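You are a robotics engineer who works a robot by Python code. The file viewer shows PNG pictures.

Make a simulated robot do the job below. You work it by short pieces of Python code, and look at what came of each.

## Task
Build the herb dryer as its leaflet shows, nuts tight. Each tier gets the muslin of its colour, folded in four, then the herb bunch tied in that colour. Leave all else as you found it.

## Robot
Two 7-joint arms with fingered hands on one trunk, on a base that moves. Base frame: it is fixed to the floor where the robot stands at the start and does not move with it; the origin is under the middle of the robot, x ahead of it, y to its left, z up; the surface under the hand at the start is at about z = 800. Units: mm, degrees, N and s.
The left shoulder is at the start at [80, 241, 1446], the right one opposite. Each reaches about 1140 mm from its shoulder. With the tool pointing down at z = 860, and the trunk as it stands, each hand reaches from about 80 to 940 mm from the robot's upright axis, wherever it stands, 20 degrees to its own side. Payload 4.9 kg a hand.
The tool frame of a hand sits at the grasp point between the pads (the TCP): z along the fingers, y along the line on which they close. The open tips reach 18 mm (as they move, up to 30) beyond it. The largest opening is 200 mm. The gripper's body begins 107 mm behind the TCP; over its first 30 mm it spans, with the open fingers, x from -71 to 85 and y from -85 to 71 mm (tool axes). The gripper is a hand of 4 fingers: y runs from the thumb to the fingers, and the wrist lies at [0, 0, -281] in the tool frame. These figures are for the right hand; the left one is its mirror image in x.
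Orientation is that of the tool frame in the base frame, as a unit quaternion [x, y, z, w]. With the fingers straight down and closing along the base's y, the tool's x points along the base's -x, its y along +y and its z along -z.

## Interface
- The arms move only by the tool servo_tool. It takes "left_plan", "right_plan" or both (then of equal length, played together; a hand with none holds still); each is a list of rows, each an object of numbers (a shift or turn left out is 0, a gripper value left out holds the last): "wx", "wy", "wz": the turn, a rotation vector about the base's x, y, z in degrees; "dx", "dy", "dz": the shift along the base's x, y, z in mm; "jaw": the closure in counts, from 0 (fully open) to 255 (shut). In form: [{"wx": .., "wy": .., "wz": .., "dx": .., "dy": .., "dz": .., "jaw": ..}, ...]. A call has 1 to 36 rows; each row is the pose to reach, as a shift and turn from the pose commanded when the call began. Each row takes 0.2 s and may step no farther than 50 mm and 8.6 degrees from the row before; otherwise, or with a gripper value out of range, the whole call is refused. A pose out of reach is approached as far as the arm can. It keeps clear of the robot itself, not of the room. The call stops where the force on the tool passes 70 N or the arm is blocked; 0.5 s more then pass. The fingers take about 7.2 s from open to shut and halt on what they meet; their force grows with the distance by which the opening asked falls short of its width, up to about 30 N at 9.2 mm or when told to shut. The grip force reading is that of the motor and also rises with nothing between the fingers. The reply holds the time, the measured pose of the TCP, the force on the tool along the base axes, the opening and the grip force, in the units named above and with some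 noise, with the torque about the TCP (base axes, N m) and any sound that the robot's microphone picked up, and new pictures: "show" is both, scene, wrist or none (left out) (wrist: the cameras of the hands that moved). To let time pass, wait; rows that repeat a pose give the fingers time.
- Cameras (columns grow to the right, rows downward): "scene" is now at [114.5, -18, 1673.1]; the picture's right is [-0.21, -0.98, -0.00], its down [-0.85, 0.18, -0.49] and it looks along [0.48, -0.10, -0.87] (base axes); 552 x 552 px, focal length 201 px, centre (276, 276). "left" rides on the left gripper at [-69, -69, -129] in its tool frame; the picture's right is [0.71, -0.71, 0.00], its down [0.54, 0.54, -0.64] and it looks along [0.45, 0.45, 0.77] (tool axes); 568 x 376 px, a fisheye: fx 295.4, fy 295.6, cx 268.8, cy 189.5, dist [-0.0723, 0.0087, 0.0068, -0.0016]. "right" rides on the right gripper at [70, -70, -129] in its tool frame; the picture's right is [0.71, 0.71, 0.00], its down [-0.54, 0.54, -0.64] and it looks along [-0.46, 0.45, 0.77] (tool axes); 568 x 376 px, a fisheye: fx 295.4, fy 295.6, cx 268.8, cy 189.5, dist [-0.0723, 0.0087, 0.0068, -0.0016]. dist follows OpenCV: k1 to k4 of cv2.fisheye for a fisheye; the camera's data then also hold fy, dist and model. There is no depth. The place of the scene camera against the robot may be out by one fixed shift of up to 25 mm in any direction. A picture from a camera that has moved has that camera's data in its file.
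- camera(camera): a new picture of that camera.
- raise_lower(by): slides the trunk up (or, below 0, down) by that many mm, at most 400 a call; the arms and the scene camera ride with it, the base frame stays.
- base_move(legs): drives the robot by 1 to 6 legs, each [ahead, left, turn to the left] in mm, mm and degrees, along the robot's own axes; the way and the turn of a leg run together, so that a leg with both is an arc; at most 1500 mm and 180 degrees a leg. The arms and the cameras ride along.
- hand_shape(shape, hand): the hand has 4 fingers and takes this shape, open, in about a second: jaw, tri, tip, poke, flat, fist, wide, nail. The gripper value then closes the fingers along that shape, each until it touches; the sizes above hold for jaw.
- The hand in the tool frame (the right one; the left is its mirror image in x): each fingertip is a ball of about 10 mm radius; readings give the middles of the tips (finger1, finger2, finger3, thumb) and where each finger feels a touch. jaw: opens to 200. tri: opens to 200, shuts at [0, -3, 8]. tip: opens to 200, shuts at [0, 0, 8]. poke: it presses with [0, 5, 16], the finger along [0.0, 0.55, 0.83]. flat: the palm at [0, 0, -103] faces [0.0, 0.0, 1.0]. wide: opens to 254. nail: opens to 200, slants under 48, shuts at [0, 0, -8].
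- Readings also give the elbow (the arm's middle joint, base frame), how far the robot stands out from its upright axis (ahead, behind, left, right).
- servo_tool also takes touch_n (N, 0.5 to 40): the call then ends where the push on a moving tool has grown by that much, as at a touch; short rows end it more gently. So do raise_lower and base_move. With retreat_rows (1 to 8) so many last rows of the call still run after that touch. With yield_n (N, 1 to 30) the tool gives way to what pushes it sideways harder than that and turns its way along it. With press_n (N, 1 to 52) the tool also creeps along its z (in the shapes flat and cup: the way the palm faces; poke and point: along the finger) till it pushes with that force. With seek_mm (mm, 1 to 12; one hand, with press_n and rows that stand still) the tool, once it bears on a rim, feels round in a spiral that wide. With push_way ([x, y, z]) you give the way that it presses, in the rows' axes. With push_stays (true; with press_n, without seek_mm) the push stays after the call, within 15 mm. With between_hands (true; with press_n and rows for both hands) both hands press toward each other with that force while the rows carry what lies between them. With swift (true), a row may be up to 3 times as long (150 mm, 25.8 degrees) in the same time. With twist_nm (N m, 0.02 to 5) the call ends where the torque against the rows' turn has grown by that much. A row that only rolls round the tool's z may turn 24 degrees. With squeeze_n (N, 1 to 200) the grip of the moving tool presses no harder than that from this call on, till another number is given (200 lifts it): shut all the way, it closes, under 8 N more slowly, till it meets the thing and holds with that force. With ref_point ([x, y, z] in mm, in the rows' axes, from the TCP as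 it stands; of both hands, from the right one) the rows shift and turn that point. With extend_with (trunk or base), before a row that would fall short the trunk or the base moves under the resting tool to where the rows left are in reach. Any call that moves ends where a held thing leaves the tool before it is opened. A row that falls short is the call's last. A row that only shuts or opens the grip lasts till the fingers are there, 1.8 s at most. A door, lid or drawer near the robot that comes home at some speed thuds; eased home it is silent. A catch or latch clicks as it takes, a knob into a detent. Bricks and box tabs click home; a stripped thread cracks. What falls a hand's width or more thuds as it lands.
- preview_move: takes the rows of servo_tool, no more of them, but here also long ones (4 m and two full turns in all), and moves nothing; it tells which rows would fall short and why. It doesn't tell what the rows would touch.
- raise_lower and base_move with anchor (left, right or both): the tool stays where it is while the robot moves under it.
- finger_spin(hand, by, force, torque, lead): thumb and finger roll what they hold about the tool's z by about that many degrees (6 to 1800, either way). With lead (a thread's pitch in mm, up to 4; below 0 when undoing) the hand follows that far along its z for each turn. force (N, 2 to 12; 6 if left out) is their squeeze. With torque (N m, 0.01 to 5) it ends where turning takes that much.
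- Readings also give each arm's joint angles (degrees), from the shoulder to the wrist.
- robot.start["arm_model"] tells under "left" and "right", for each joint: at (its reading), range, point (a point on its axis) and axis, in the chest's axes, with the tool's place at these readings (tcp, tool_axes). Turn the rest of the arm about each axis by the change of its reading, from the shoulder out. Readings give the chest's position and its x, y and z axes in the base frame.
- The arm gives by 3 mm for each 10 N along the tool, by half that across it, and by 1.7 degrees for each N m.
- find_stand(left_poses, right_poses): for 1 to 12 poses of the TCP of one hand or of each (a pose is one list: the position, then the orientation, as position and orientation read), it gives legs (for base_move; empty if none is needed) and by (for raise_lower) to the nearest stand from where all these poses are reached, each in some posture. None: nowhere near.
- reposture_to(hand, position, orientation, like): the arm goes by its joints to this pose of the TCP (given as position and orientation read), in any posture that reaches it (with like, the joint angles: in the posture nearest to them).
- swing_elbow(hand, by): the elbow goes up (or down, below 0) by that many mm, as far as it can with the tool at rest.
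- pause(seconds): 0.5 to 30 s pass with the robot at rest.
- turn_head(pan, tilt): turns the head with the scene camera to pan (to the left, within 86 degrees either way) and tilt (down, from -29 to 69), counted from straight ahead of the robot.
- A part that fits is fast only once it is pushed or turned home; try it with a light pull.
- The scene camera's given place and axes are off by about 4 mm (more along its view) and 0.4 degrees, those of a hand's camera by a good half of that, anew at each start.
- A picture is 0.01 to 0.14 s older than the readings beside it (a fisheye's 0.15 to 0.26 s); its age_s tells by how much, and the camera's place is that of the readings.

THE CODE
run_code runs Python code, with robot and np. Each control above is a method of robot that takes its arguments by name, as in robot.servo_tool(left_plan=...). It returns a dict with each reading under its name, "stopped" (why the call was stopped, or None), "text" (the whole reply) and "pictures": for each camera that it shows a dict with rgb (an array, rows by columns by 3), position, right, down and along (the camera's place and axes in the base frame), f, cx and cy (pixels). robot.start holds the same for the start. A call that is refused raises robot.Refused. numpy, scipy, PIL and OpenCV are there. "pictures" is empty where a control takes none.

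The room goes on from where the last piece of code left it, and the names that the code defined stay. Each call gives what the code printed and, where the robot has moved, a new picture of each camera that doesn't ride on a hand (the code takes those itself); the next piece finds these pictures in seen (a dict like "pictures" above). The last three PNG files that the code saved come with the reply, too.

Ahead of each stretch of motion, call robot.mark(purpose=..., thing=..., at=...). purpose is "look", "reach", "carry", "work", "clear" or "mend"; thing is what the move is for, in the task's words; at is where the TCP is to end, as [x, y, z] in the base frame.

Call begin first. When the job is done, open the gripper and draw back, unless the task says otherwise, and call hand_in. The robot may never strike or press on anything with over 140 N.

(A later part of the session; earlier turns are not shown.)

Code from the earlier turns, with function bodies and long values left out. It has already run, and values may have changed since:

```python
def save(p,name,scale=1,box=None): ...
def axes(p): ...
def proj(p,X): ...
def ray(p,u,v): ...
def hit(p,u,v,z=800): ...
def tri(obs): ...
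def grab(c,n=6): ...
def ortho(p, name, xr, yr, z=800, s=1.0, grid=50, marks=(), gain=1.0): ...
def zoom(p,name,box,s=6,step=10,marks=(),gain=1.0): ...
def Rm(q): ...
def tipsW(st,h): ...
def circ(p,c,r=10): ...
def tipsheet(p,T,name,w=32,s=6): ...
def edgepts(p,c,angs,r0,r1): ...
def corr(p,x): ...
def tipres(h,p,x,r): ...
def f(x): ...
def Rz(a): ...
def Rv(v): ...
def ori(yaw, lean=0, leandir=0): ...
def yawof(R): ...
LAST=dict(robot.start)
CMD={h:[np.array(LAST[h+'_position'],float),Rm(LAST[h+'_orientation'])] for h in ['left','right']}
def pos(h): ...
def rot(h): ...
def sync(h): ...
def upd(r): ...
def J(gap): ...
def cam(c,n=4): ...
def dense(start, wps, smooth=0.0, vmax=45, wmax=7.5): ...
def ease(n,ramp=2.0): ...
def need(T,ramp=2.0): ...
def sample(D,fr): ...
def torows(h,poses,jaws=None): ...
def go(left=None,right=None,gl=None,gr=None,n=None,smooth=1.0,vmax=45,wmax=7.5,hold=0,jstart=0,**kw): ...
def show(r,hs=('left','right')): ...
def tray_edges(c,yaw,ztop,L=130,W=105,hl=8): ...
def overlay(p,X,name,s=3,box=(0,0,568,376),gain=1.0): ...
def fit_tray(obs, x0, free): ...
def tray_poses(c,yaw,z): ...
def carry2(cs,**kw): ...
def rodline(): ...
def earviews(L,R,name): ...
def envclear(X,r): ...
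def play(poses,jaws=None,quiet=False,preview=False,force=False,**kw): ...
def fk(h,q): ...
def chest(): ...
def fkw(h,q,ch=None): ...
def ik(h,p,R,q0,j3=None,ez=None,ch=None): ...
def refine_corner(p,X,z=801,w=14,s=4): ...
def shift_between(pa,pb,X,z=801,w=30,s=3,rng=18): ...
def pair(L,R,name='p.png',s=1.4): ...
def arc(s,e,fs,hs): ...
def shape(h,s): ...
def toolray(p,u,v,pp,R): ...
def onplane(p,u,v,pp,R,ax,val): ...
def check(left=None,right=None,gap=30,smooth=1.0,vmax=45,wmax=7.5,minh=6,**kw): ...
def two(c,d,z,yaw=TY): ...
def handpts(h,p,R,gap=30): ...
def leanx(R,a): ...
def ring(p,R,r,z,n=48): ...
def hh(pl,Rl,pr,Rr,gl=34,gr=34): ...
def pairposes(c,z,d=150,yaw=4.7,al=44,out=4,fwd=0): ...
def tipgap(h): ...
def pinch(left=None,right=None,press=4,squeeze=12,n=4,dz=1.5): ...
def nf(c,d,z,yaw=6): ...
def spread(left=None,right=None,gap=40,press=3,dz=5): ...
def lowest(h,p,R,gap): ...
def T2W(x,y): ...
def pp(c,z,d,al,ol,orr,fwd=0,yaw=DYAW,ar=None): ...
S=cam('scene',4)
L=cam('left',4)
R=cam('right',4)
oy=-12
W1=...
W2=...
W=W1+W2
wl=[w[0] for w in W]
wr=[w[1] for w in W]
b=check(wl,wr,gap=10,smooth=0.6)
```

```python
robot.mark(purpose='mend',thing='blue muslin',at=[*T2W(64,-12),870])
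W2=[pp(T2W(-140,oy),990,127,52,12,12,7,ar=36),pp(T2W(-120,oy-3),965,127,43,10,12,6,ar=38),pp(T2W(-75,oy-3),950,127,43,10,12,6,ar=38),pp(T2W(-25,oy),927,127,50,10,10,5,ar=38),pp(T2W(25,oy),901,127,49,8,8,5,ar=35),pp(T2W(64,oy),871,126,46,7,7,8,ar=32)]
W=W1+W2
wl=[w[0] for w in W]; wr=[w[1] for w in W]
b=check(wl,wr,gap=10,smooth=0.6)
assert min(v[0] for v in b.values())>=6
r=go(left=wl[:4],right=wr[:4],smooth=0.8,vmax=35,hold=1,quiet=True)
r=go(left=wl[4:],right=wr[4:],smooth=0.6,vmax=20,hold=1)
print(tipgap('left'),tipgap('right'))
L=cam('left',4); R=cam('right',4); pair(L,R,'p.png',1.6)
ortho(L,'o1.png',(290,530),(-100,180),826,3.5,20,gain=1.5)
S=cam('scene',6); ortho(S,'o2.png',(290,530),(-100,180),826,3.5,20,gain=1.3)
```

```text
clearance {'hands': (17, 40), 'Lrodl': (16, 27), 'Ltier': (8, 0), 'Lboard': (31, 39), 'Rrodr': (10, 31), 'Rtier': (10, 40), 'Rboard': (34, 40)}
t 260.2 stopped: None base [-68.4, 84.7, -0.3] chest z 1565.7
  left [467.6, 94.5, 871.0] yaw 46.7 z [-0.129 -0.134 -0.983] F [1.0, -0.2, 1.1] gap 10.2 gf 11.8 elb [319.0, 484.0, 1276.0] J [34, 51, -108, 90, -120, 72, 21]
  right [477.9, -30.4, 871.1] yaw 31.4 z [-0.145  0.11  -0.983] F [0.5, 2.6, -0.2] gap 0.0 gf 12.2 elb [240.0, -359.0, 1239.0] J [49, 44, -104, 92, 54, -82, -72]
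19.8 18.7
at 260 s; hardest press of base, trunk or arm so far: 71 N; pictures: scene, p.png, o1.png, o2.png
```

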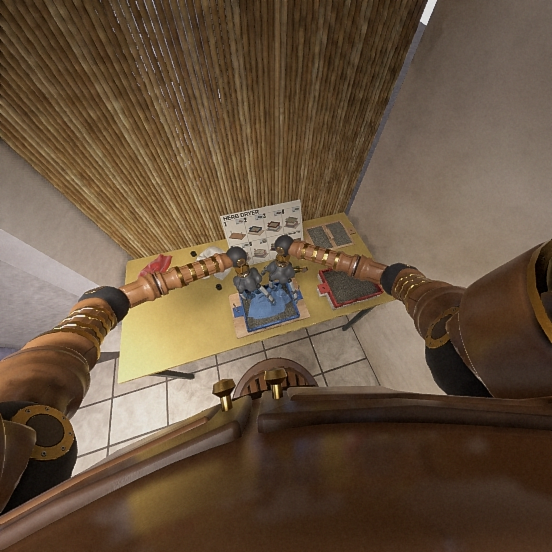

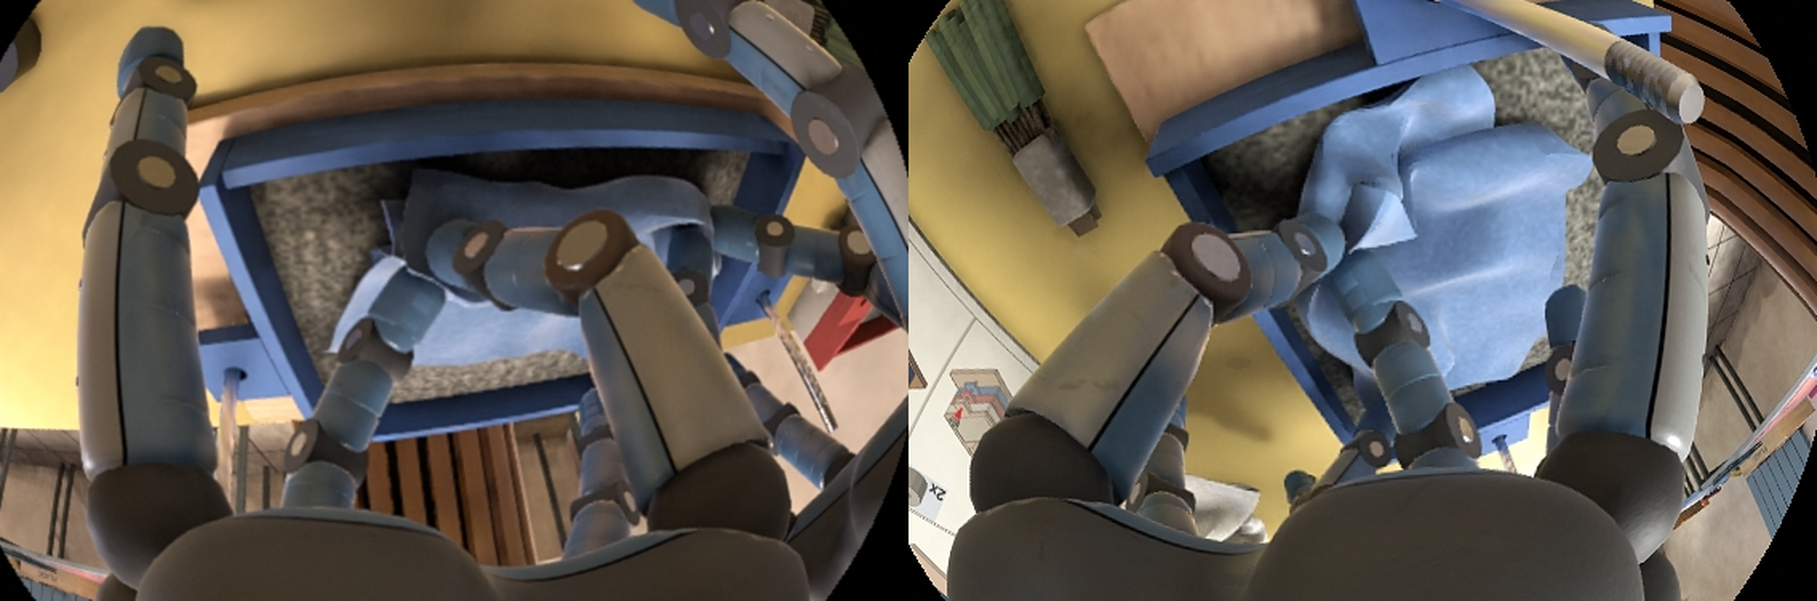

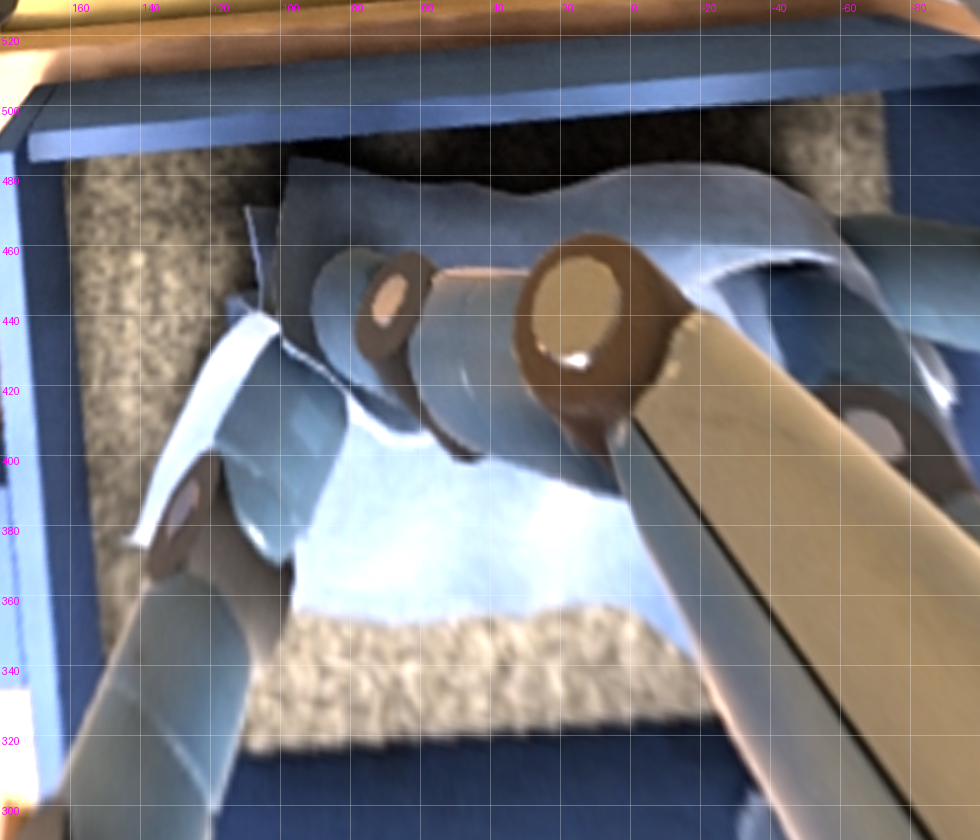

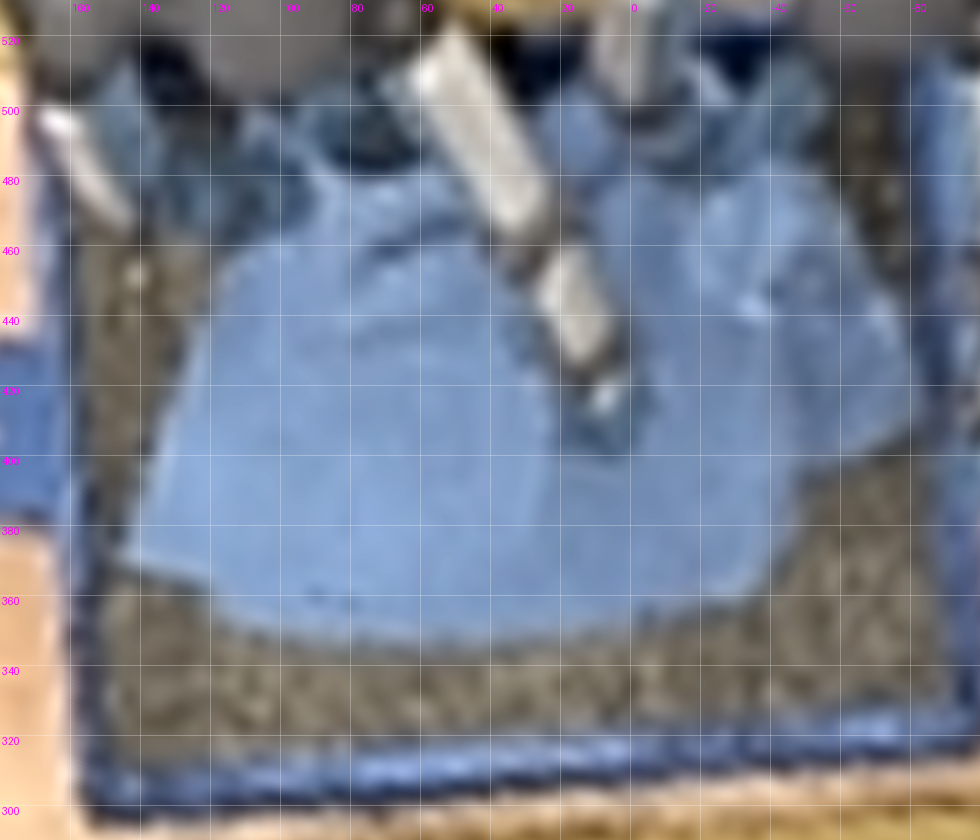

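```python
R=cam('right',6)
ortho(R,'o1.png',(290,530),(-100,180),826,3.5,20,gain=1.1)
zoom(R,'z1.png',(200,20,460,290),4,0)
```

```text
at 260 s; hardest press of base, trunk or arm so far: 71 N; pictures: o1.png, z1.png
```

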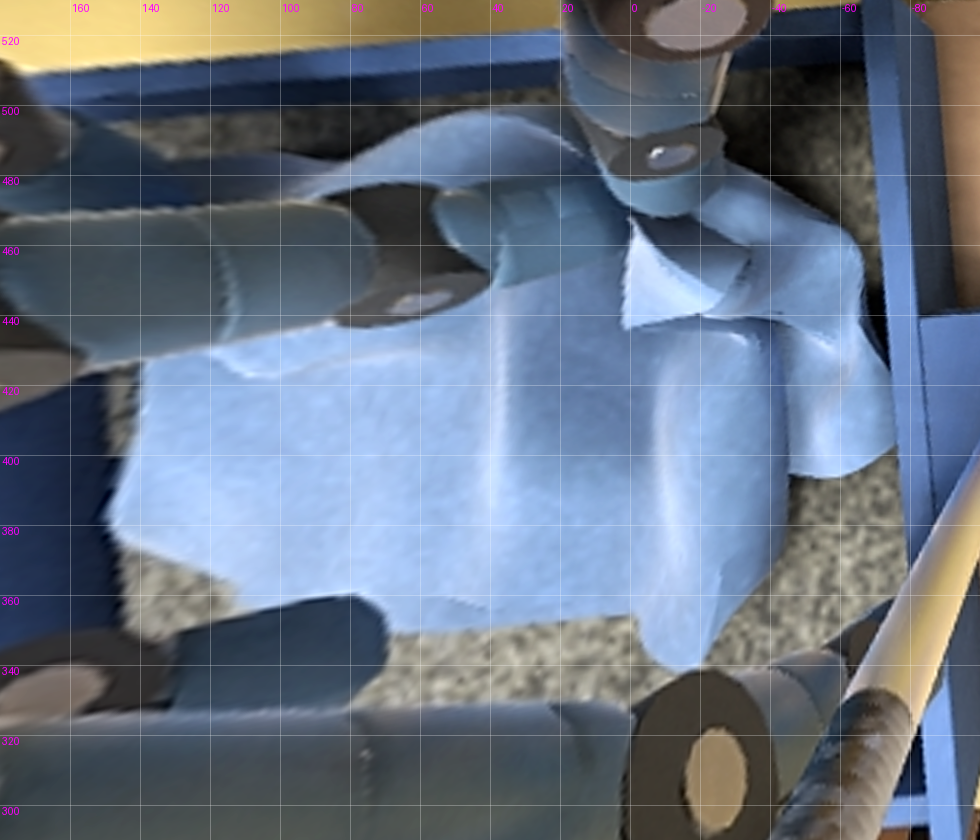

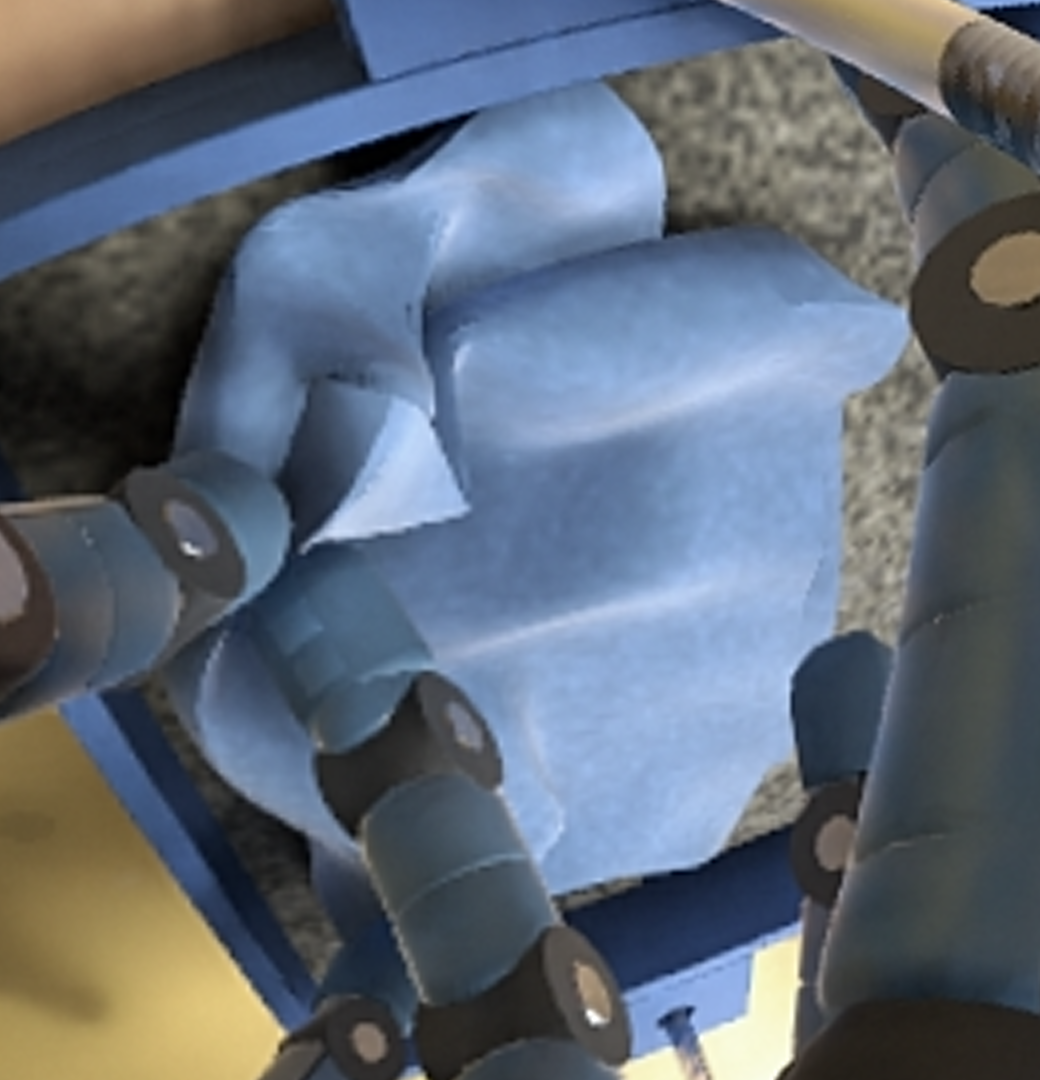

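```python
robot.mark(purpose='clear',thing='blue muslin',at=[*T2W(40,-12),980])
a,b=pp(T2W(68,oy),871,126,46,7,7,8,ar=32)
bb=check([a],[b],gap=26)
assert min(v[0] for v in bb.values())>=4
r=go(left=[a],right=[b],gl=26,gr=26,n=4,hold=1,quiet=True)
W=[pp(T2W(72,oy),915,130,42,7,7,6,ar=30),pp(T2W(66,oy),985,170,25,4,4,2,ar=18)]
wl=[w[0] for w in W]+[(np.array([470,200,1030.]),ori(20))]; wr=[w[1] for w in W]+[(np.array([420,-50,1010.]),ori(10))]
bb=check(wl,wr,gap=30)
assert min(v[0] for v in bb.values())>=4
r=go(left=wl,right=wr,gl=36,gr=36,hold=1)
L=cam('left',4); R=cam('right',4); pair(L,R,'p.png',1.6)
ortho(R,'o1.png',(290,530),(-100,180),826,3.5,20,gain=1.1)
S=cam('scene',6); ortho(S,'o2.png',(290,530),(-100,180),826,3.5,20,gain=1.3)
```

```text
clearance {'hands': (17, 0), 'Ltier': (15, 40), 'Lboard': (37, 40), 'Rrodr': (8, 40), 'Rtier': (13, 40), 'Rboard': (33, 40)}
clearance {'hands': (17, 0), 'Ltier': (14, 0), 'Lboard': (37, 0), 'Rrodr': (8, 0), 'Rtier': (12, 0), 'Rboard': (32, 0)}
t 264.4 stopped: None base [-68.4, 84.7, -0.3] chest z 1565.1
  left [469.8, 201.3, 1030.3] yaw 20.1 z [-0.004  0.001 -1.   ] F [-1.3, 0.7, -0.5] gap 34.9 gf 0.1 elb [336.0, 587.0, 1393.0] J [44, 69, -110, 115, -118, 82, 7]
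  right [420.4, -49.0, 1010.3] yaw 10.0 z [ 0.006 -0.001 -1.   ] F [1.2, -0.7, -1.6] gap 34.6 gf 0.0 elb [201.0, -401.0, 1243.0] J [59, 45, -106, 121, 44, -101, -37]
at 264 s; hardest press of base, trunk or arm so far: 71 N; pictures: scene, p.png, o1.png, o2.png
```

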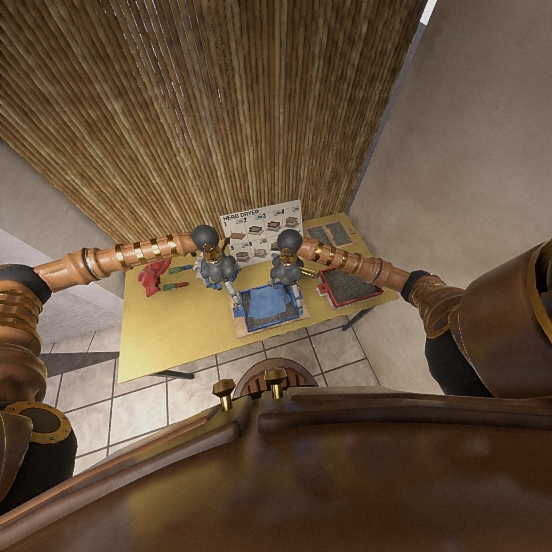

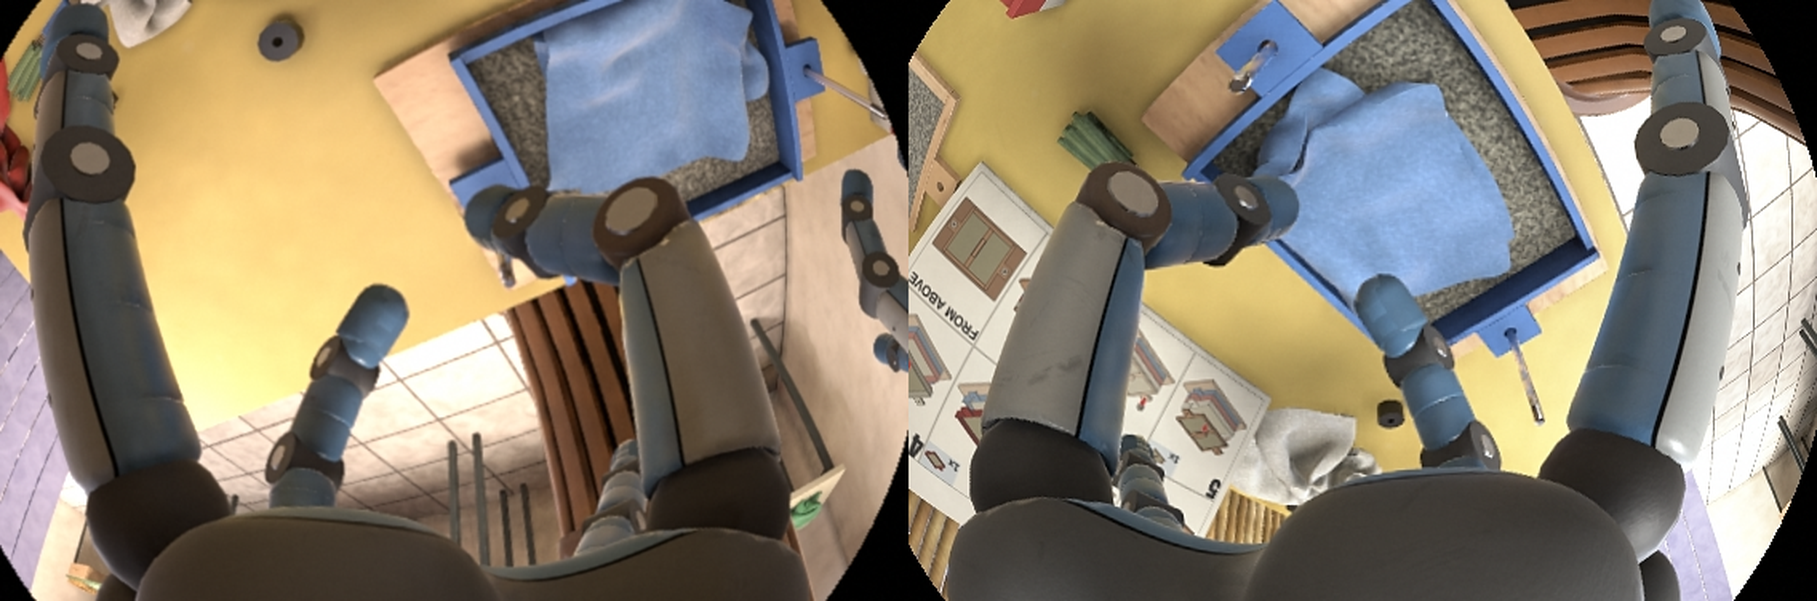

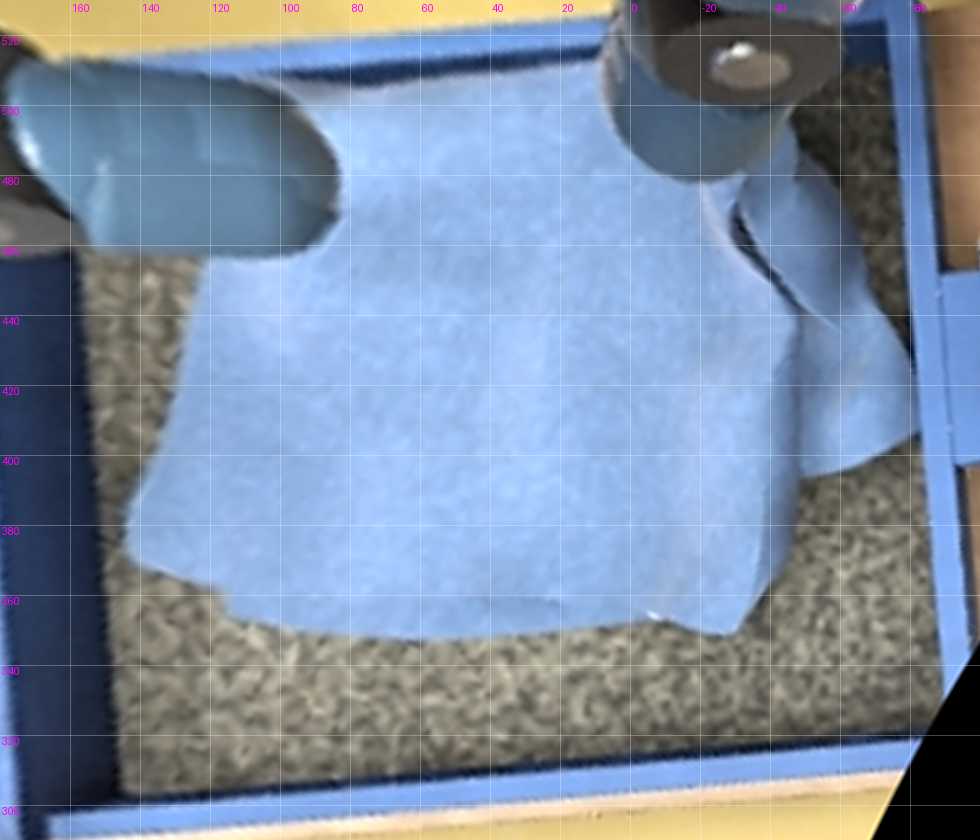

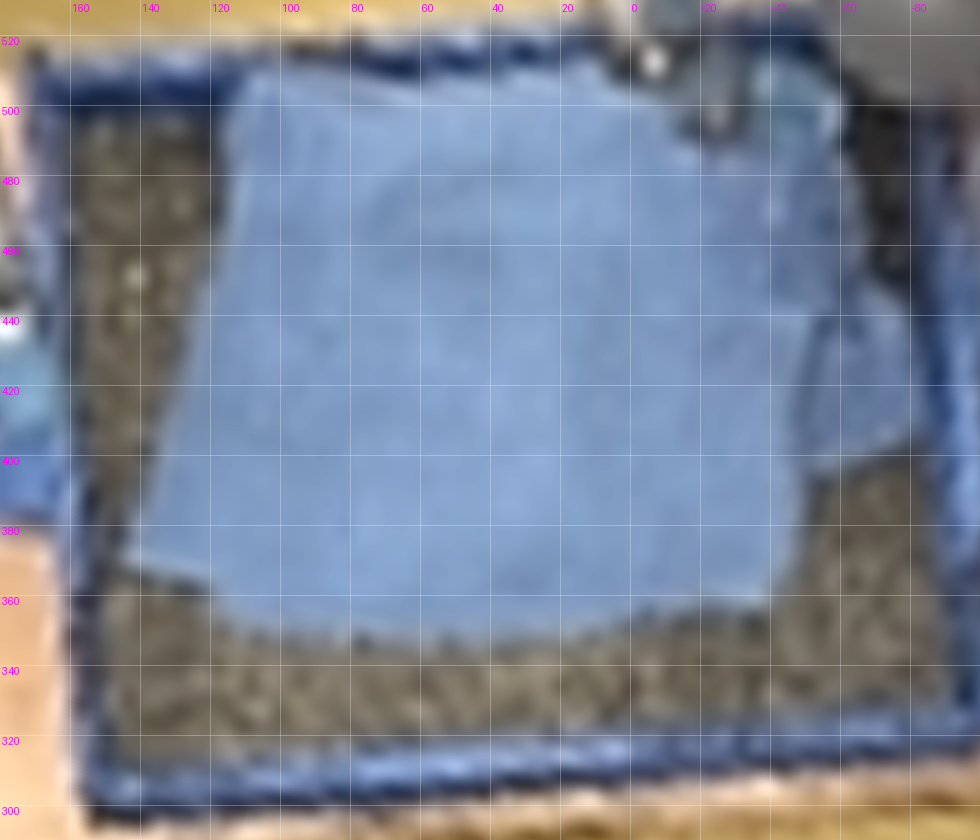

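```python
L=cam('left',8); R=cam('right',8)
zoom(L,'z1.png',(270,0,510,150),5,0)
zoom(R,'z2.png',(170,30,400,220),5,0)
```

```text
at 264 s; hardest press of base, trunk or arm so far: 71 N; pictures: z1.png, z2.png
```

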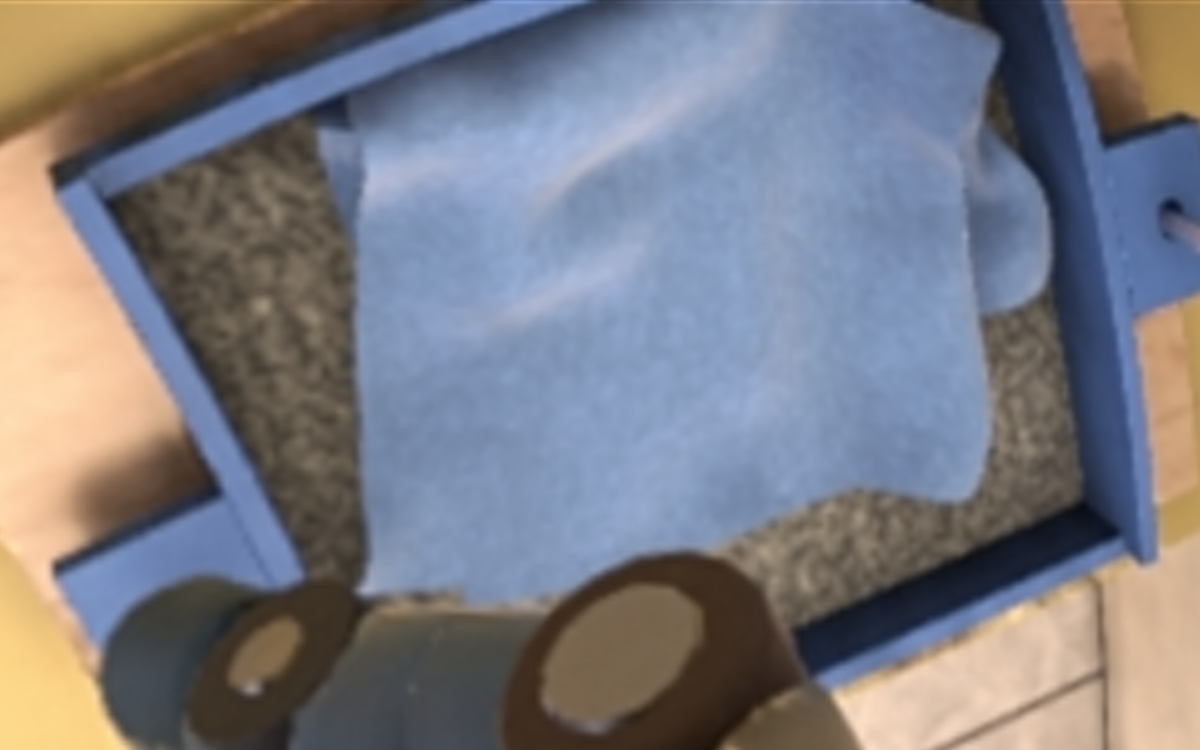

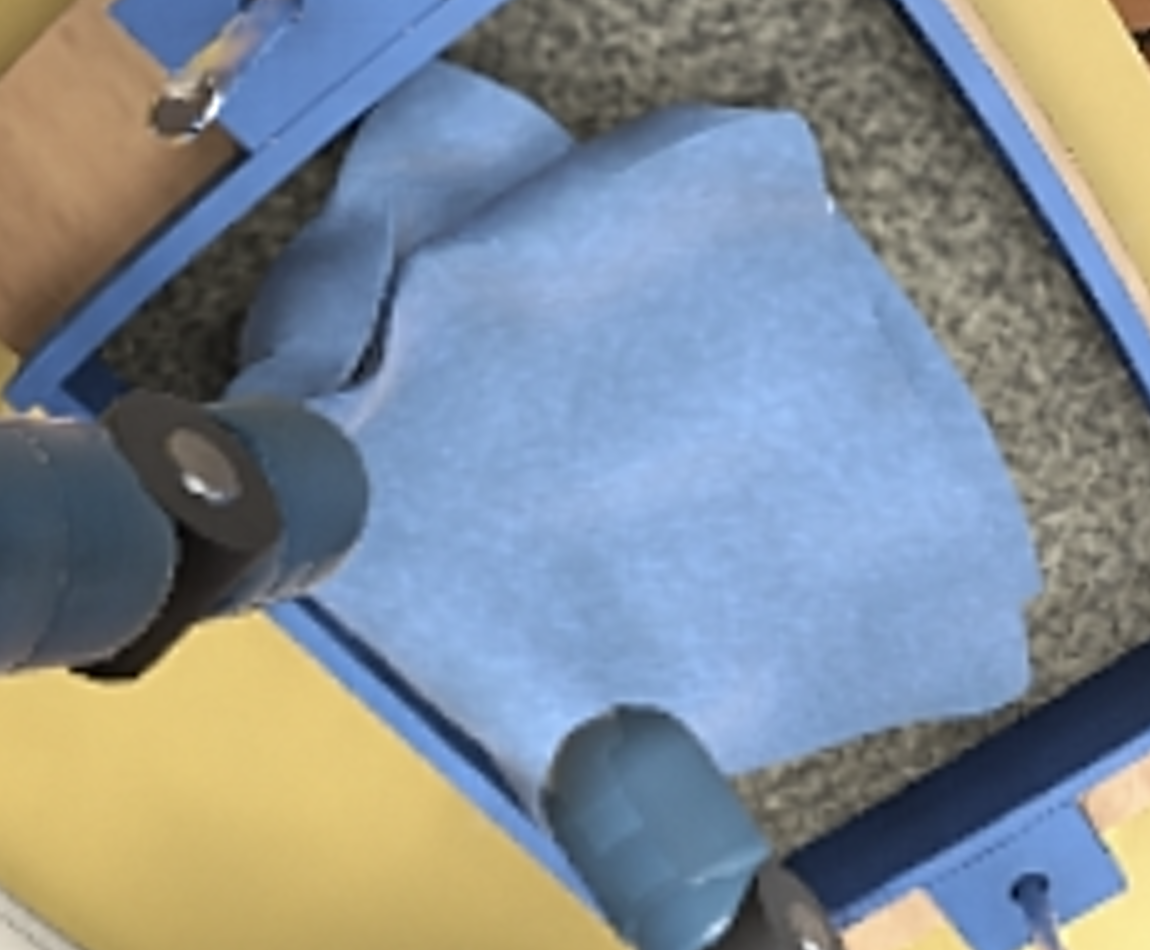

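```python
robot.mark(purpose='work',thing='blue muslin',at=[374,-48,843])
Rp=ori(8,8,5)
wr=[((385,-20,930),ori(8,5,5)),((366,-11,875),Rp),((365,-11,849),Rp)]
bb=check(None,wr+[((365,-11,843),Rp),((372,-47,843),Rp)],gap=10)
assert min(v[0] for v in bb.values())>=6
r=go(right=wr,gr=0,hold=1,smooth=0.7,quiet=True)
r=go(right=[(CMD['right'][0]-[0,0,2],None)],n=4,press_n=4,quiet=True)
print(pos('right'),LAST['right_ft_force'])
r=go(right=[(CMD['right'][0]+[7,-36,0],None)],n=7,hold=1,press_n=4)
L=cam('left',4); R=cam('right',4); pair(L,R,'p.png',1.6)
ortho(L,'o1.png',(290,530),(-100,180),826,3.5,20,gain=1.1)
```

```text
clearance {'hands': (98, 23), 'Rrodr': (25, 40), 'Rtier': (-4, 40), 'Rboard': (8, 40)}
Traceback (most recent call last):
  File "code107", line 6, in <module>
    assert min(v[0] for v in bb.values())>=6
           ^^^^^^^^^^^^^^^^^^^^^^^^^^^^^^^^^
AssertionError
at 264 s; hardest press of base, trunk or arm so far: 71 N; pictures: none, as the robot has not moved
```

```python
Rp=ori(8,14,-50)
wr=[((385,-10,930),ori(8,8,-50)),((366,-1,875),Rp),((364,-1,849),Rp)]
bb=check(None,wr+[((364,-1,843),Rp),((370,-37,843),Rp)],gap=10,smooth=0.2)
print(round(lowest('right',np.array([364,-1,843.]),Rp,10),1))
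assert min(v[0] for v in bb.values())>=6
r=go(right=wr,gr=0,hold=1,smooth=0.7,quiet=True)
r=go(right=[(CMD['right'][0]-[0,0,2],None)],n=4,press_n=4,quiet=True)
print(pos('right'),LAST['right_ft_force'],tipsW(LAST,'right').round(1))
r=go(right=[(CMD['right'][0]+[6,-36,0],None)],n=7,hold=1,press_n=4)
L=cam('left',4); R=cam('right',4); pair(L,R,'p.png',1.6)
ortho(L,'o1.png',(290,530),(-100,180),826,3.5,20,gain=1.1)
```

```text
clearance {'hands': (61, 26), 'Rtier': (11, 40), 'Rboard': (6, 40)}
811.9
[364.1  -1.  843.1] [2.3, 0.8, -0.2] [[252.5 -19.3 821.7]
 [364.3   4.2 834.5]
 [477.6  14.9 852.3]
 [366.3  -8.6 836.8]]
t 270.1 stopped: None base [-68.4, 84.7, -0.3] chest z 1566.3
  right [370.5, -36.1, 842.3] yaw 7.2 z [ 0.158 -0.186 -0.97 ] F [0.5, 1.4, 3.3] gap 0.0 gf 12.3 elb [185.0, -364.0, 1210.0] J [57, 41, -128, 108, 19, -90, -24]
at 270 s; hardest press of base, trunk or arm so far: 71 N; pictures: scene, p.png, o1.png
```

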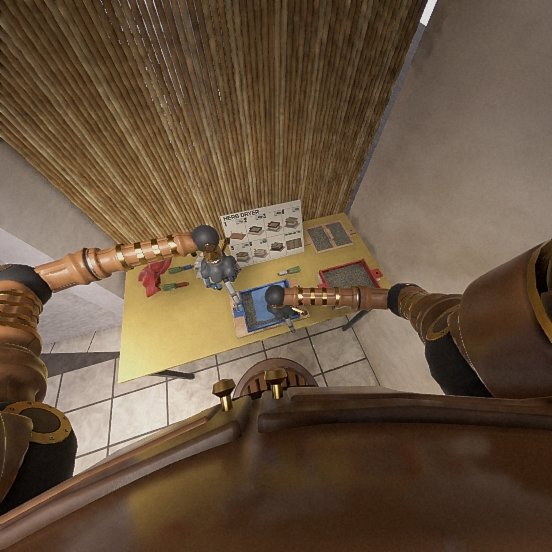

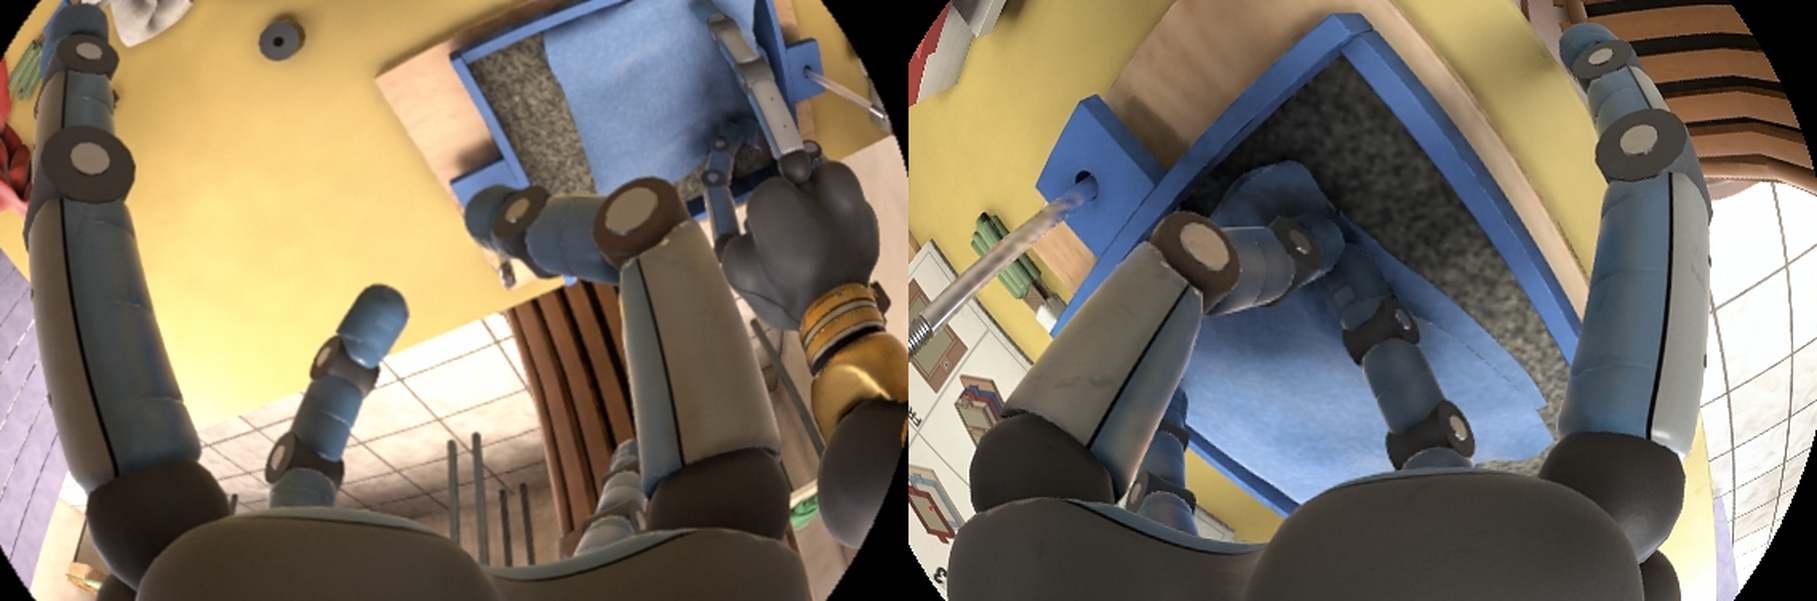

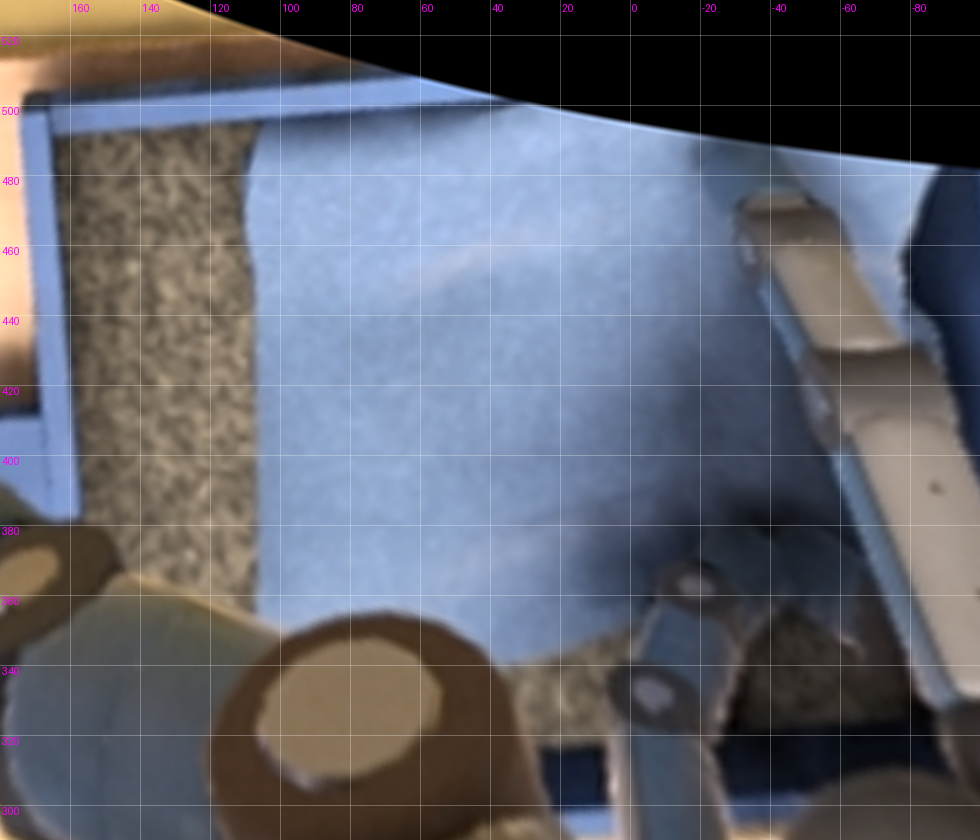

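```python
robot.mark(purpose='reach',thing='herb bunch tied in blue',at=[735,465,900])
sync('right')
wr=[((368,-32,880),Rp),((370,-25,985),ori(12,4,-50)),((400,-120,1070),ori(35)),((440,-260,1085),ori(60))]
wl=[((520,300,1060),ori(45)),((610,420,1075),ori(80))]
bb=check(wl,wr,gap={'left':50,'right':12})
r=go(left=wl,right=wr,gl=56,gr=30,jstart=2,quiet=True)
r=upd(robot.raise_lower(by=-110)); sync('left'); sync('right')
r=upd(robot.base_move(legs=[[58,0,0]])); show(r); sync('left'); sync('right')
S=cam('scene',8); ortho(S,'o1.png',(280,540),(-140,220),826,3,20,gain=1.2)
L=cam('left',4); save(L,'l.png',2)
ortho(L,'o2.png',(580,860),(330,640),812,3,20)
```

```text
clearance {'hands': (86, 0), 'Rtier': (11, 0), 'Rboard': (5, 0)}
t 277.3 stopped: None base [-13.1, 89.7, -0.5] chest z 1456.0
  left [669.2, 421.0, 965.0] yaw 80.1 z [-0.003  0.    -1.   ] F [-1.4, 1.6, 0.1] gap 54.5 gf 0.0 elb [329.0, 661.0, 1299.0] J [58, 70, -98, 97, -111, 85, 31]
  right [500.8, -261.2, 973.4] yaw 60.1 z [-0.001  0.002 -1.   ] F [-0.3, 0.7, -0.8] gap 28.5 gf 0.0 elb [206.0, -555.0, 1307.0] J [76, 72, -108, 123, 65, -85, -99]
at 277 s; hardest press of base, trunk or arm so far: 71 N; pictures: scene, o1.png, l.png, o2.png
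```

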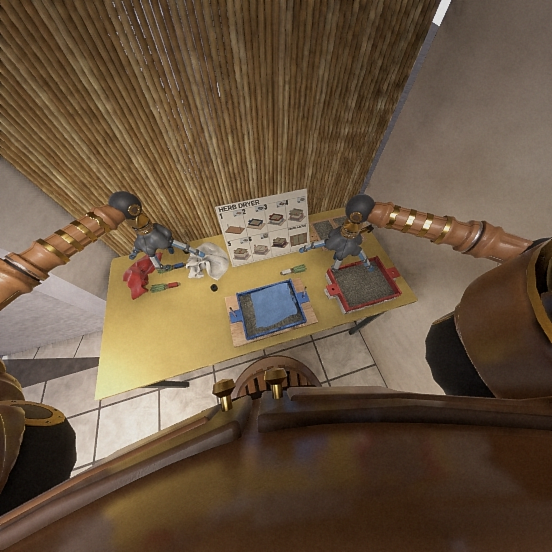

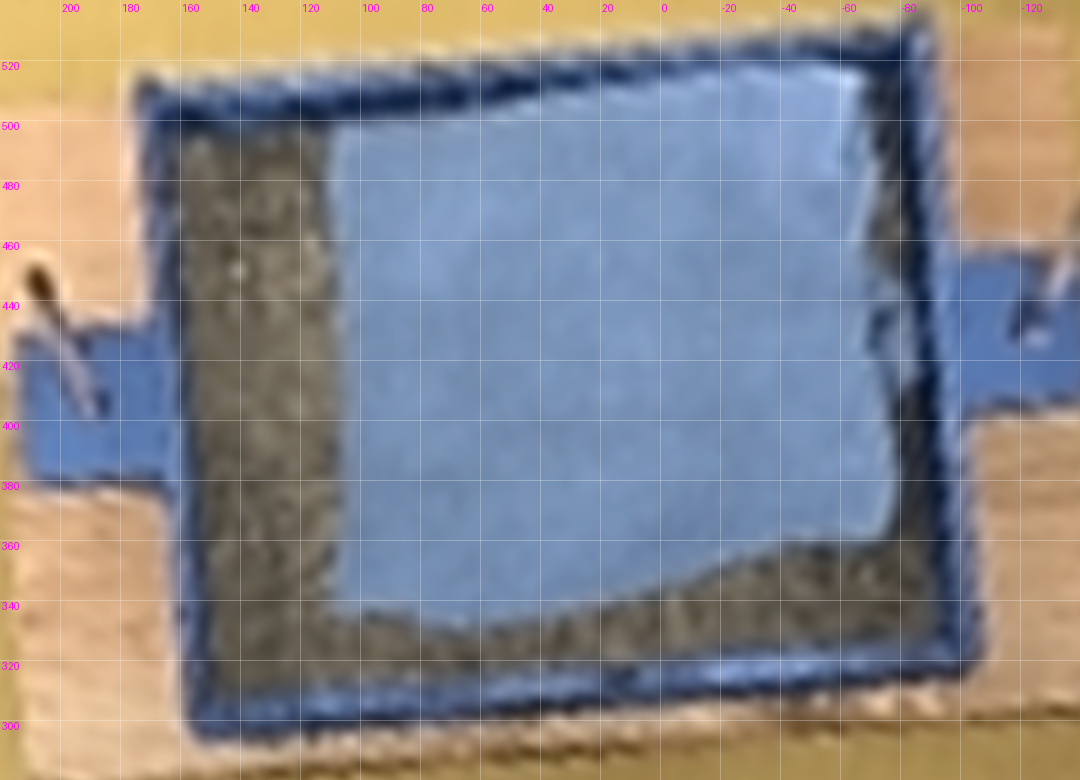

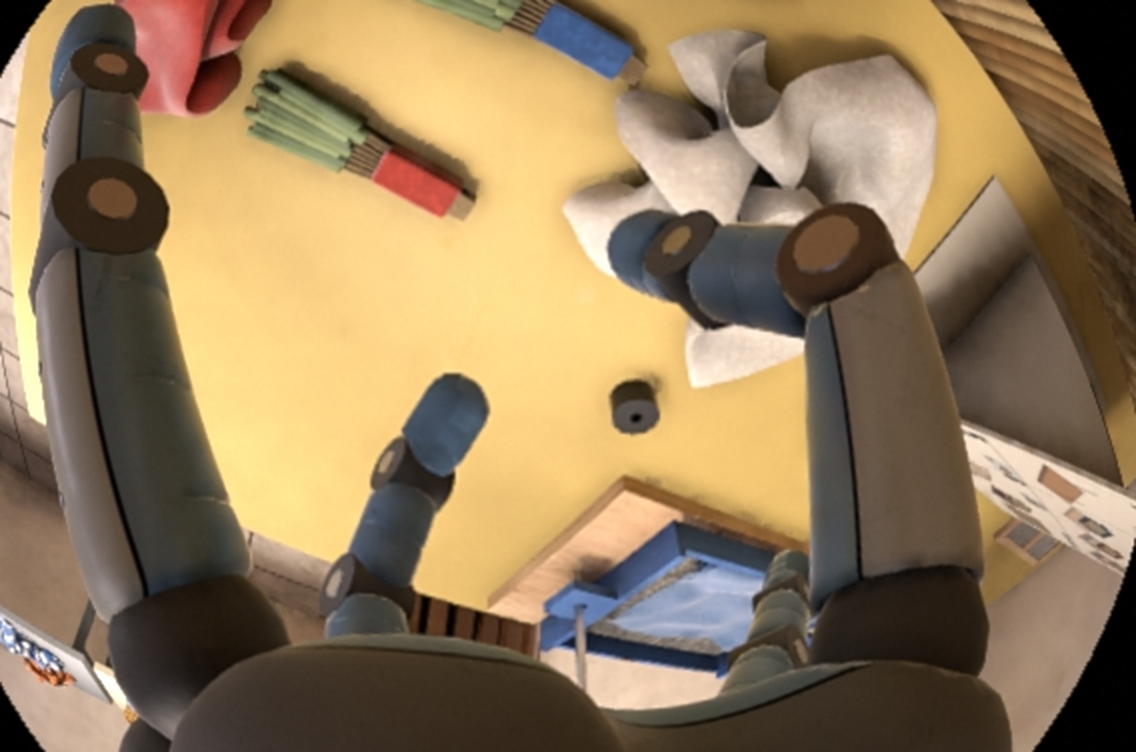

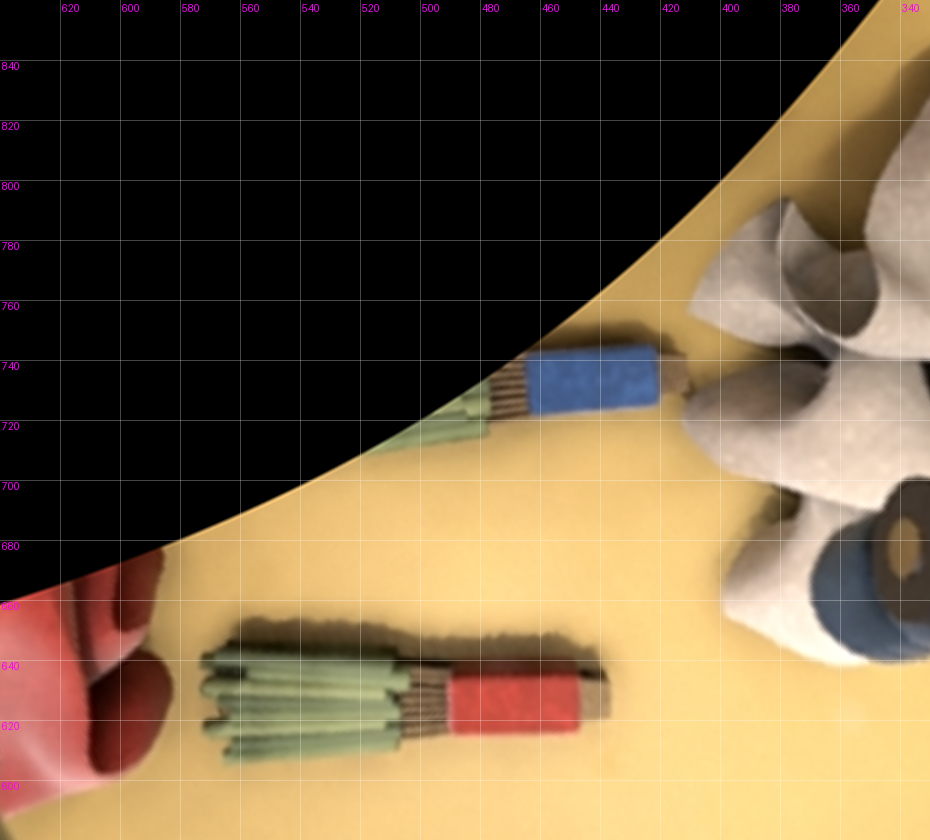

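```python
wl=[((715,448,915),ori(90)),((733,455,868),ori(94))]
r=go(left=wl,gl=42,hold=1)
L=cam('left',4); save(L,'l.png',2)
ortho(L,'o2.png',(660,820),(380,580),818,4,10,marks=[tuple(t) for t in tipsW(LAST,'left')[[1,3]]])
print(tipsW(LAST,'left').round(1))
```

```text
t 278.8 stopped: None base [-13.5, 89.6, -0.5] chest z 1456.0
  left [731.8, 454.7, 868.4] yaw 93.8 z [-0.     0.003 -1.   ] F [-1.9, 2.4, -1.4] gap 41.1 gf 0.1 elb [359.0, 612.0, 1261.0] J [51, 65, -97, 75, -113, 77, 32]
[[721.6 600.7 881.5]
 [701.7 452.7 860.7]
 [740.6 308.8 881.1]
 [761.1 456.7 861. ]]
at 279 s; hardest press of base, trunk or arm so far: 71 N; pictures: scene, l.png, o2.png
```

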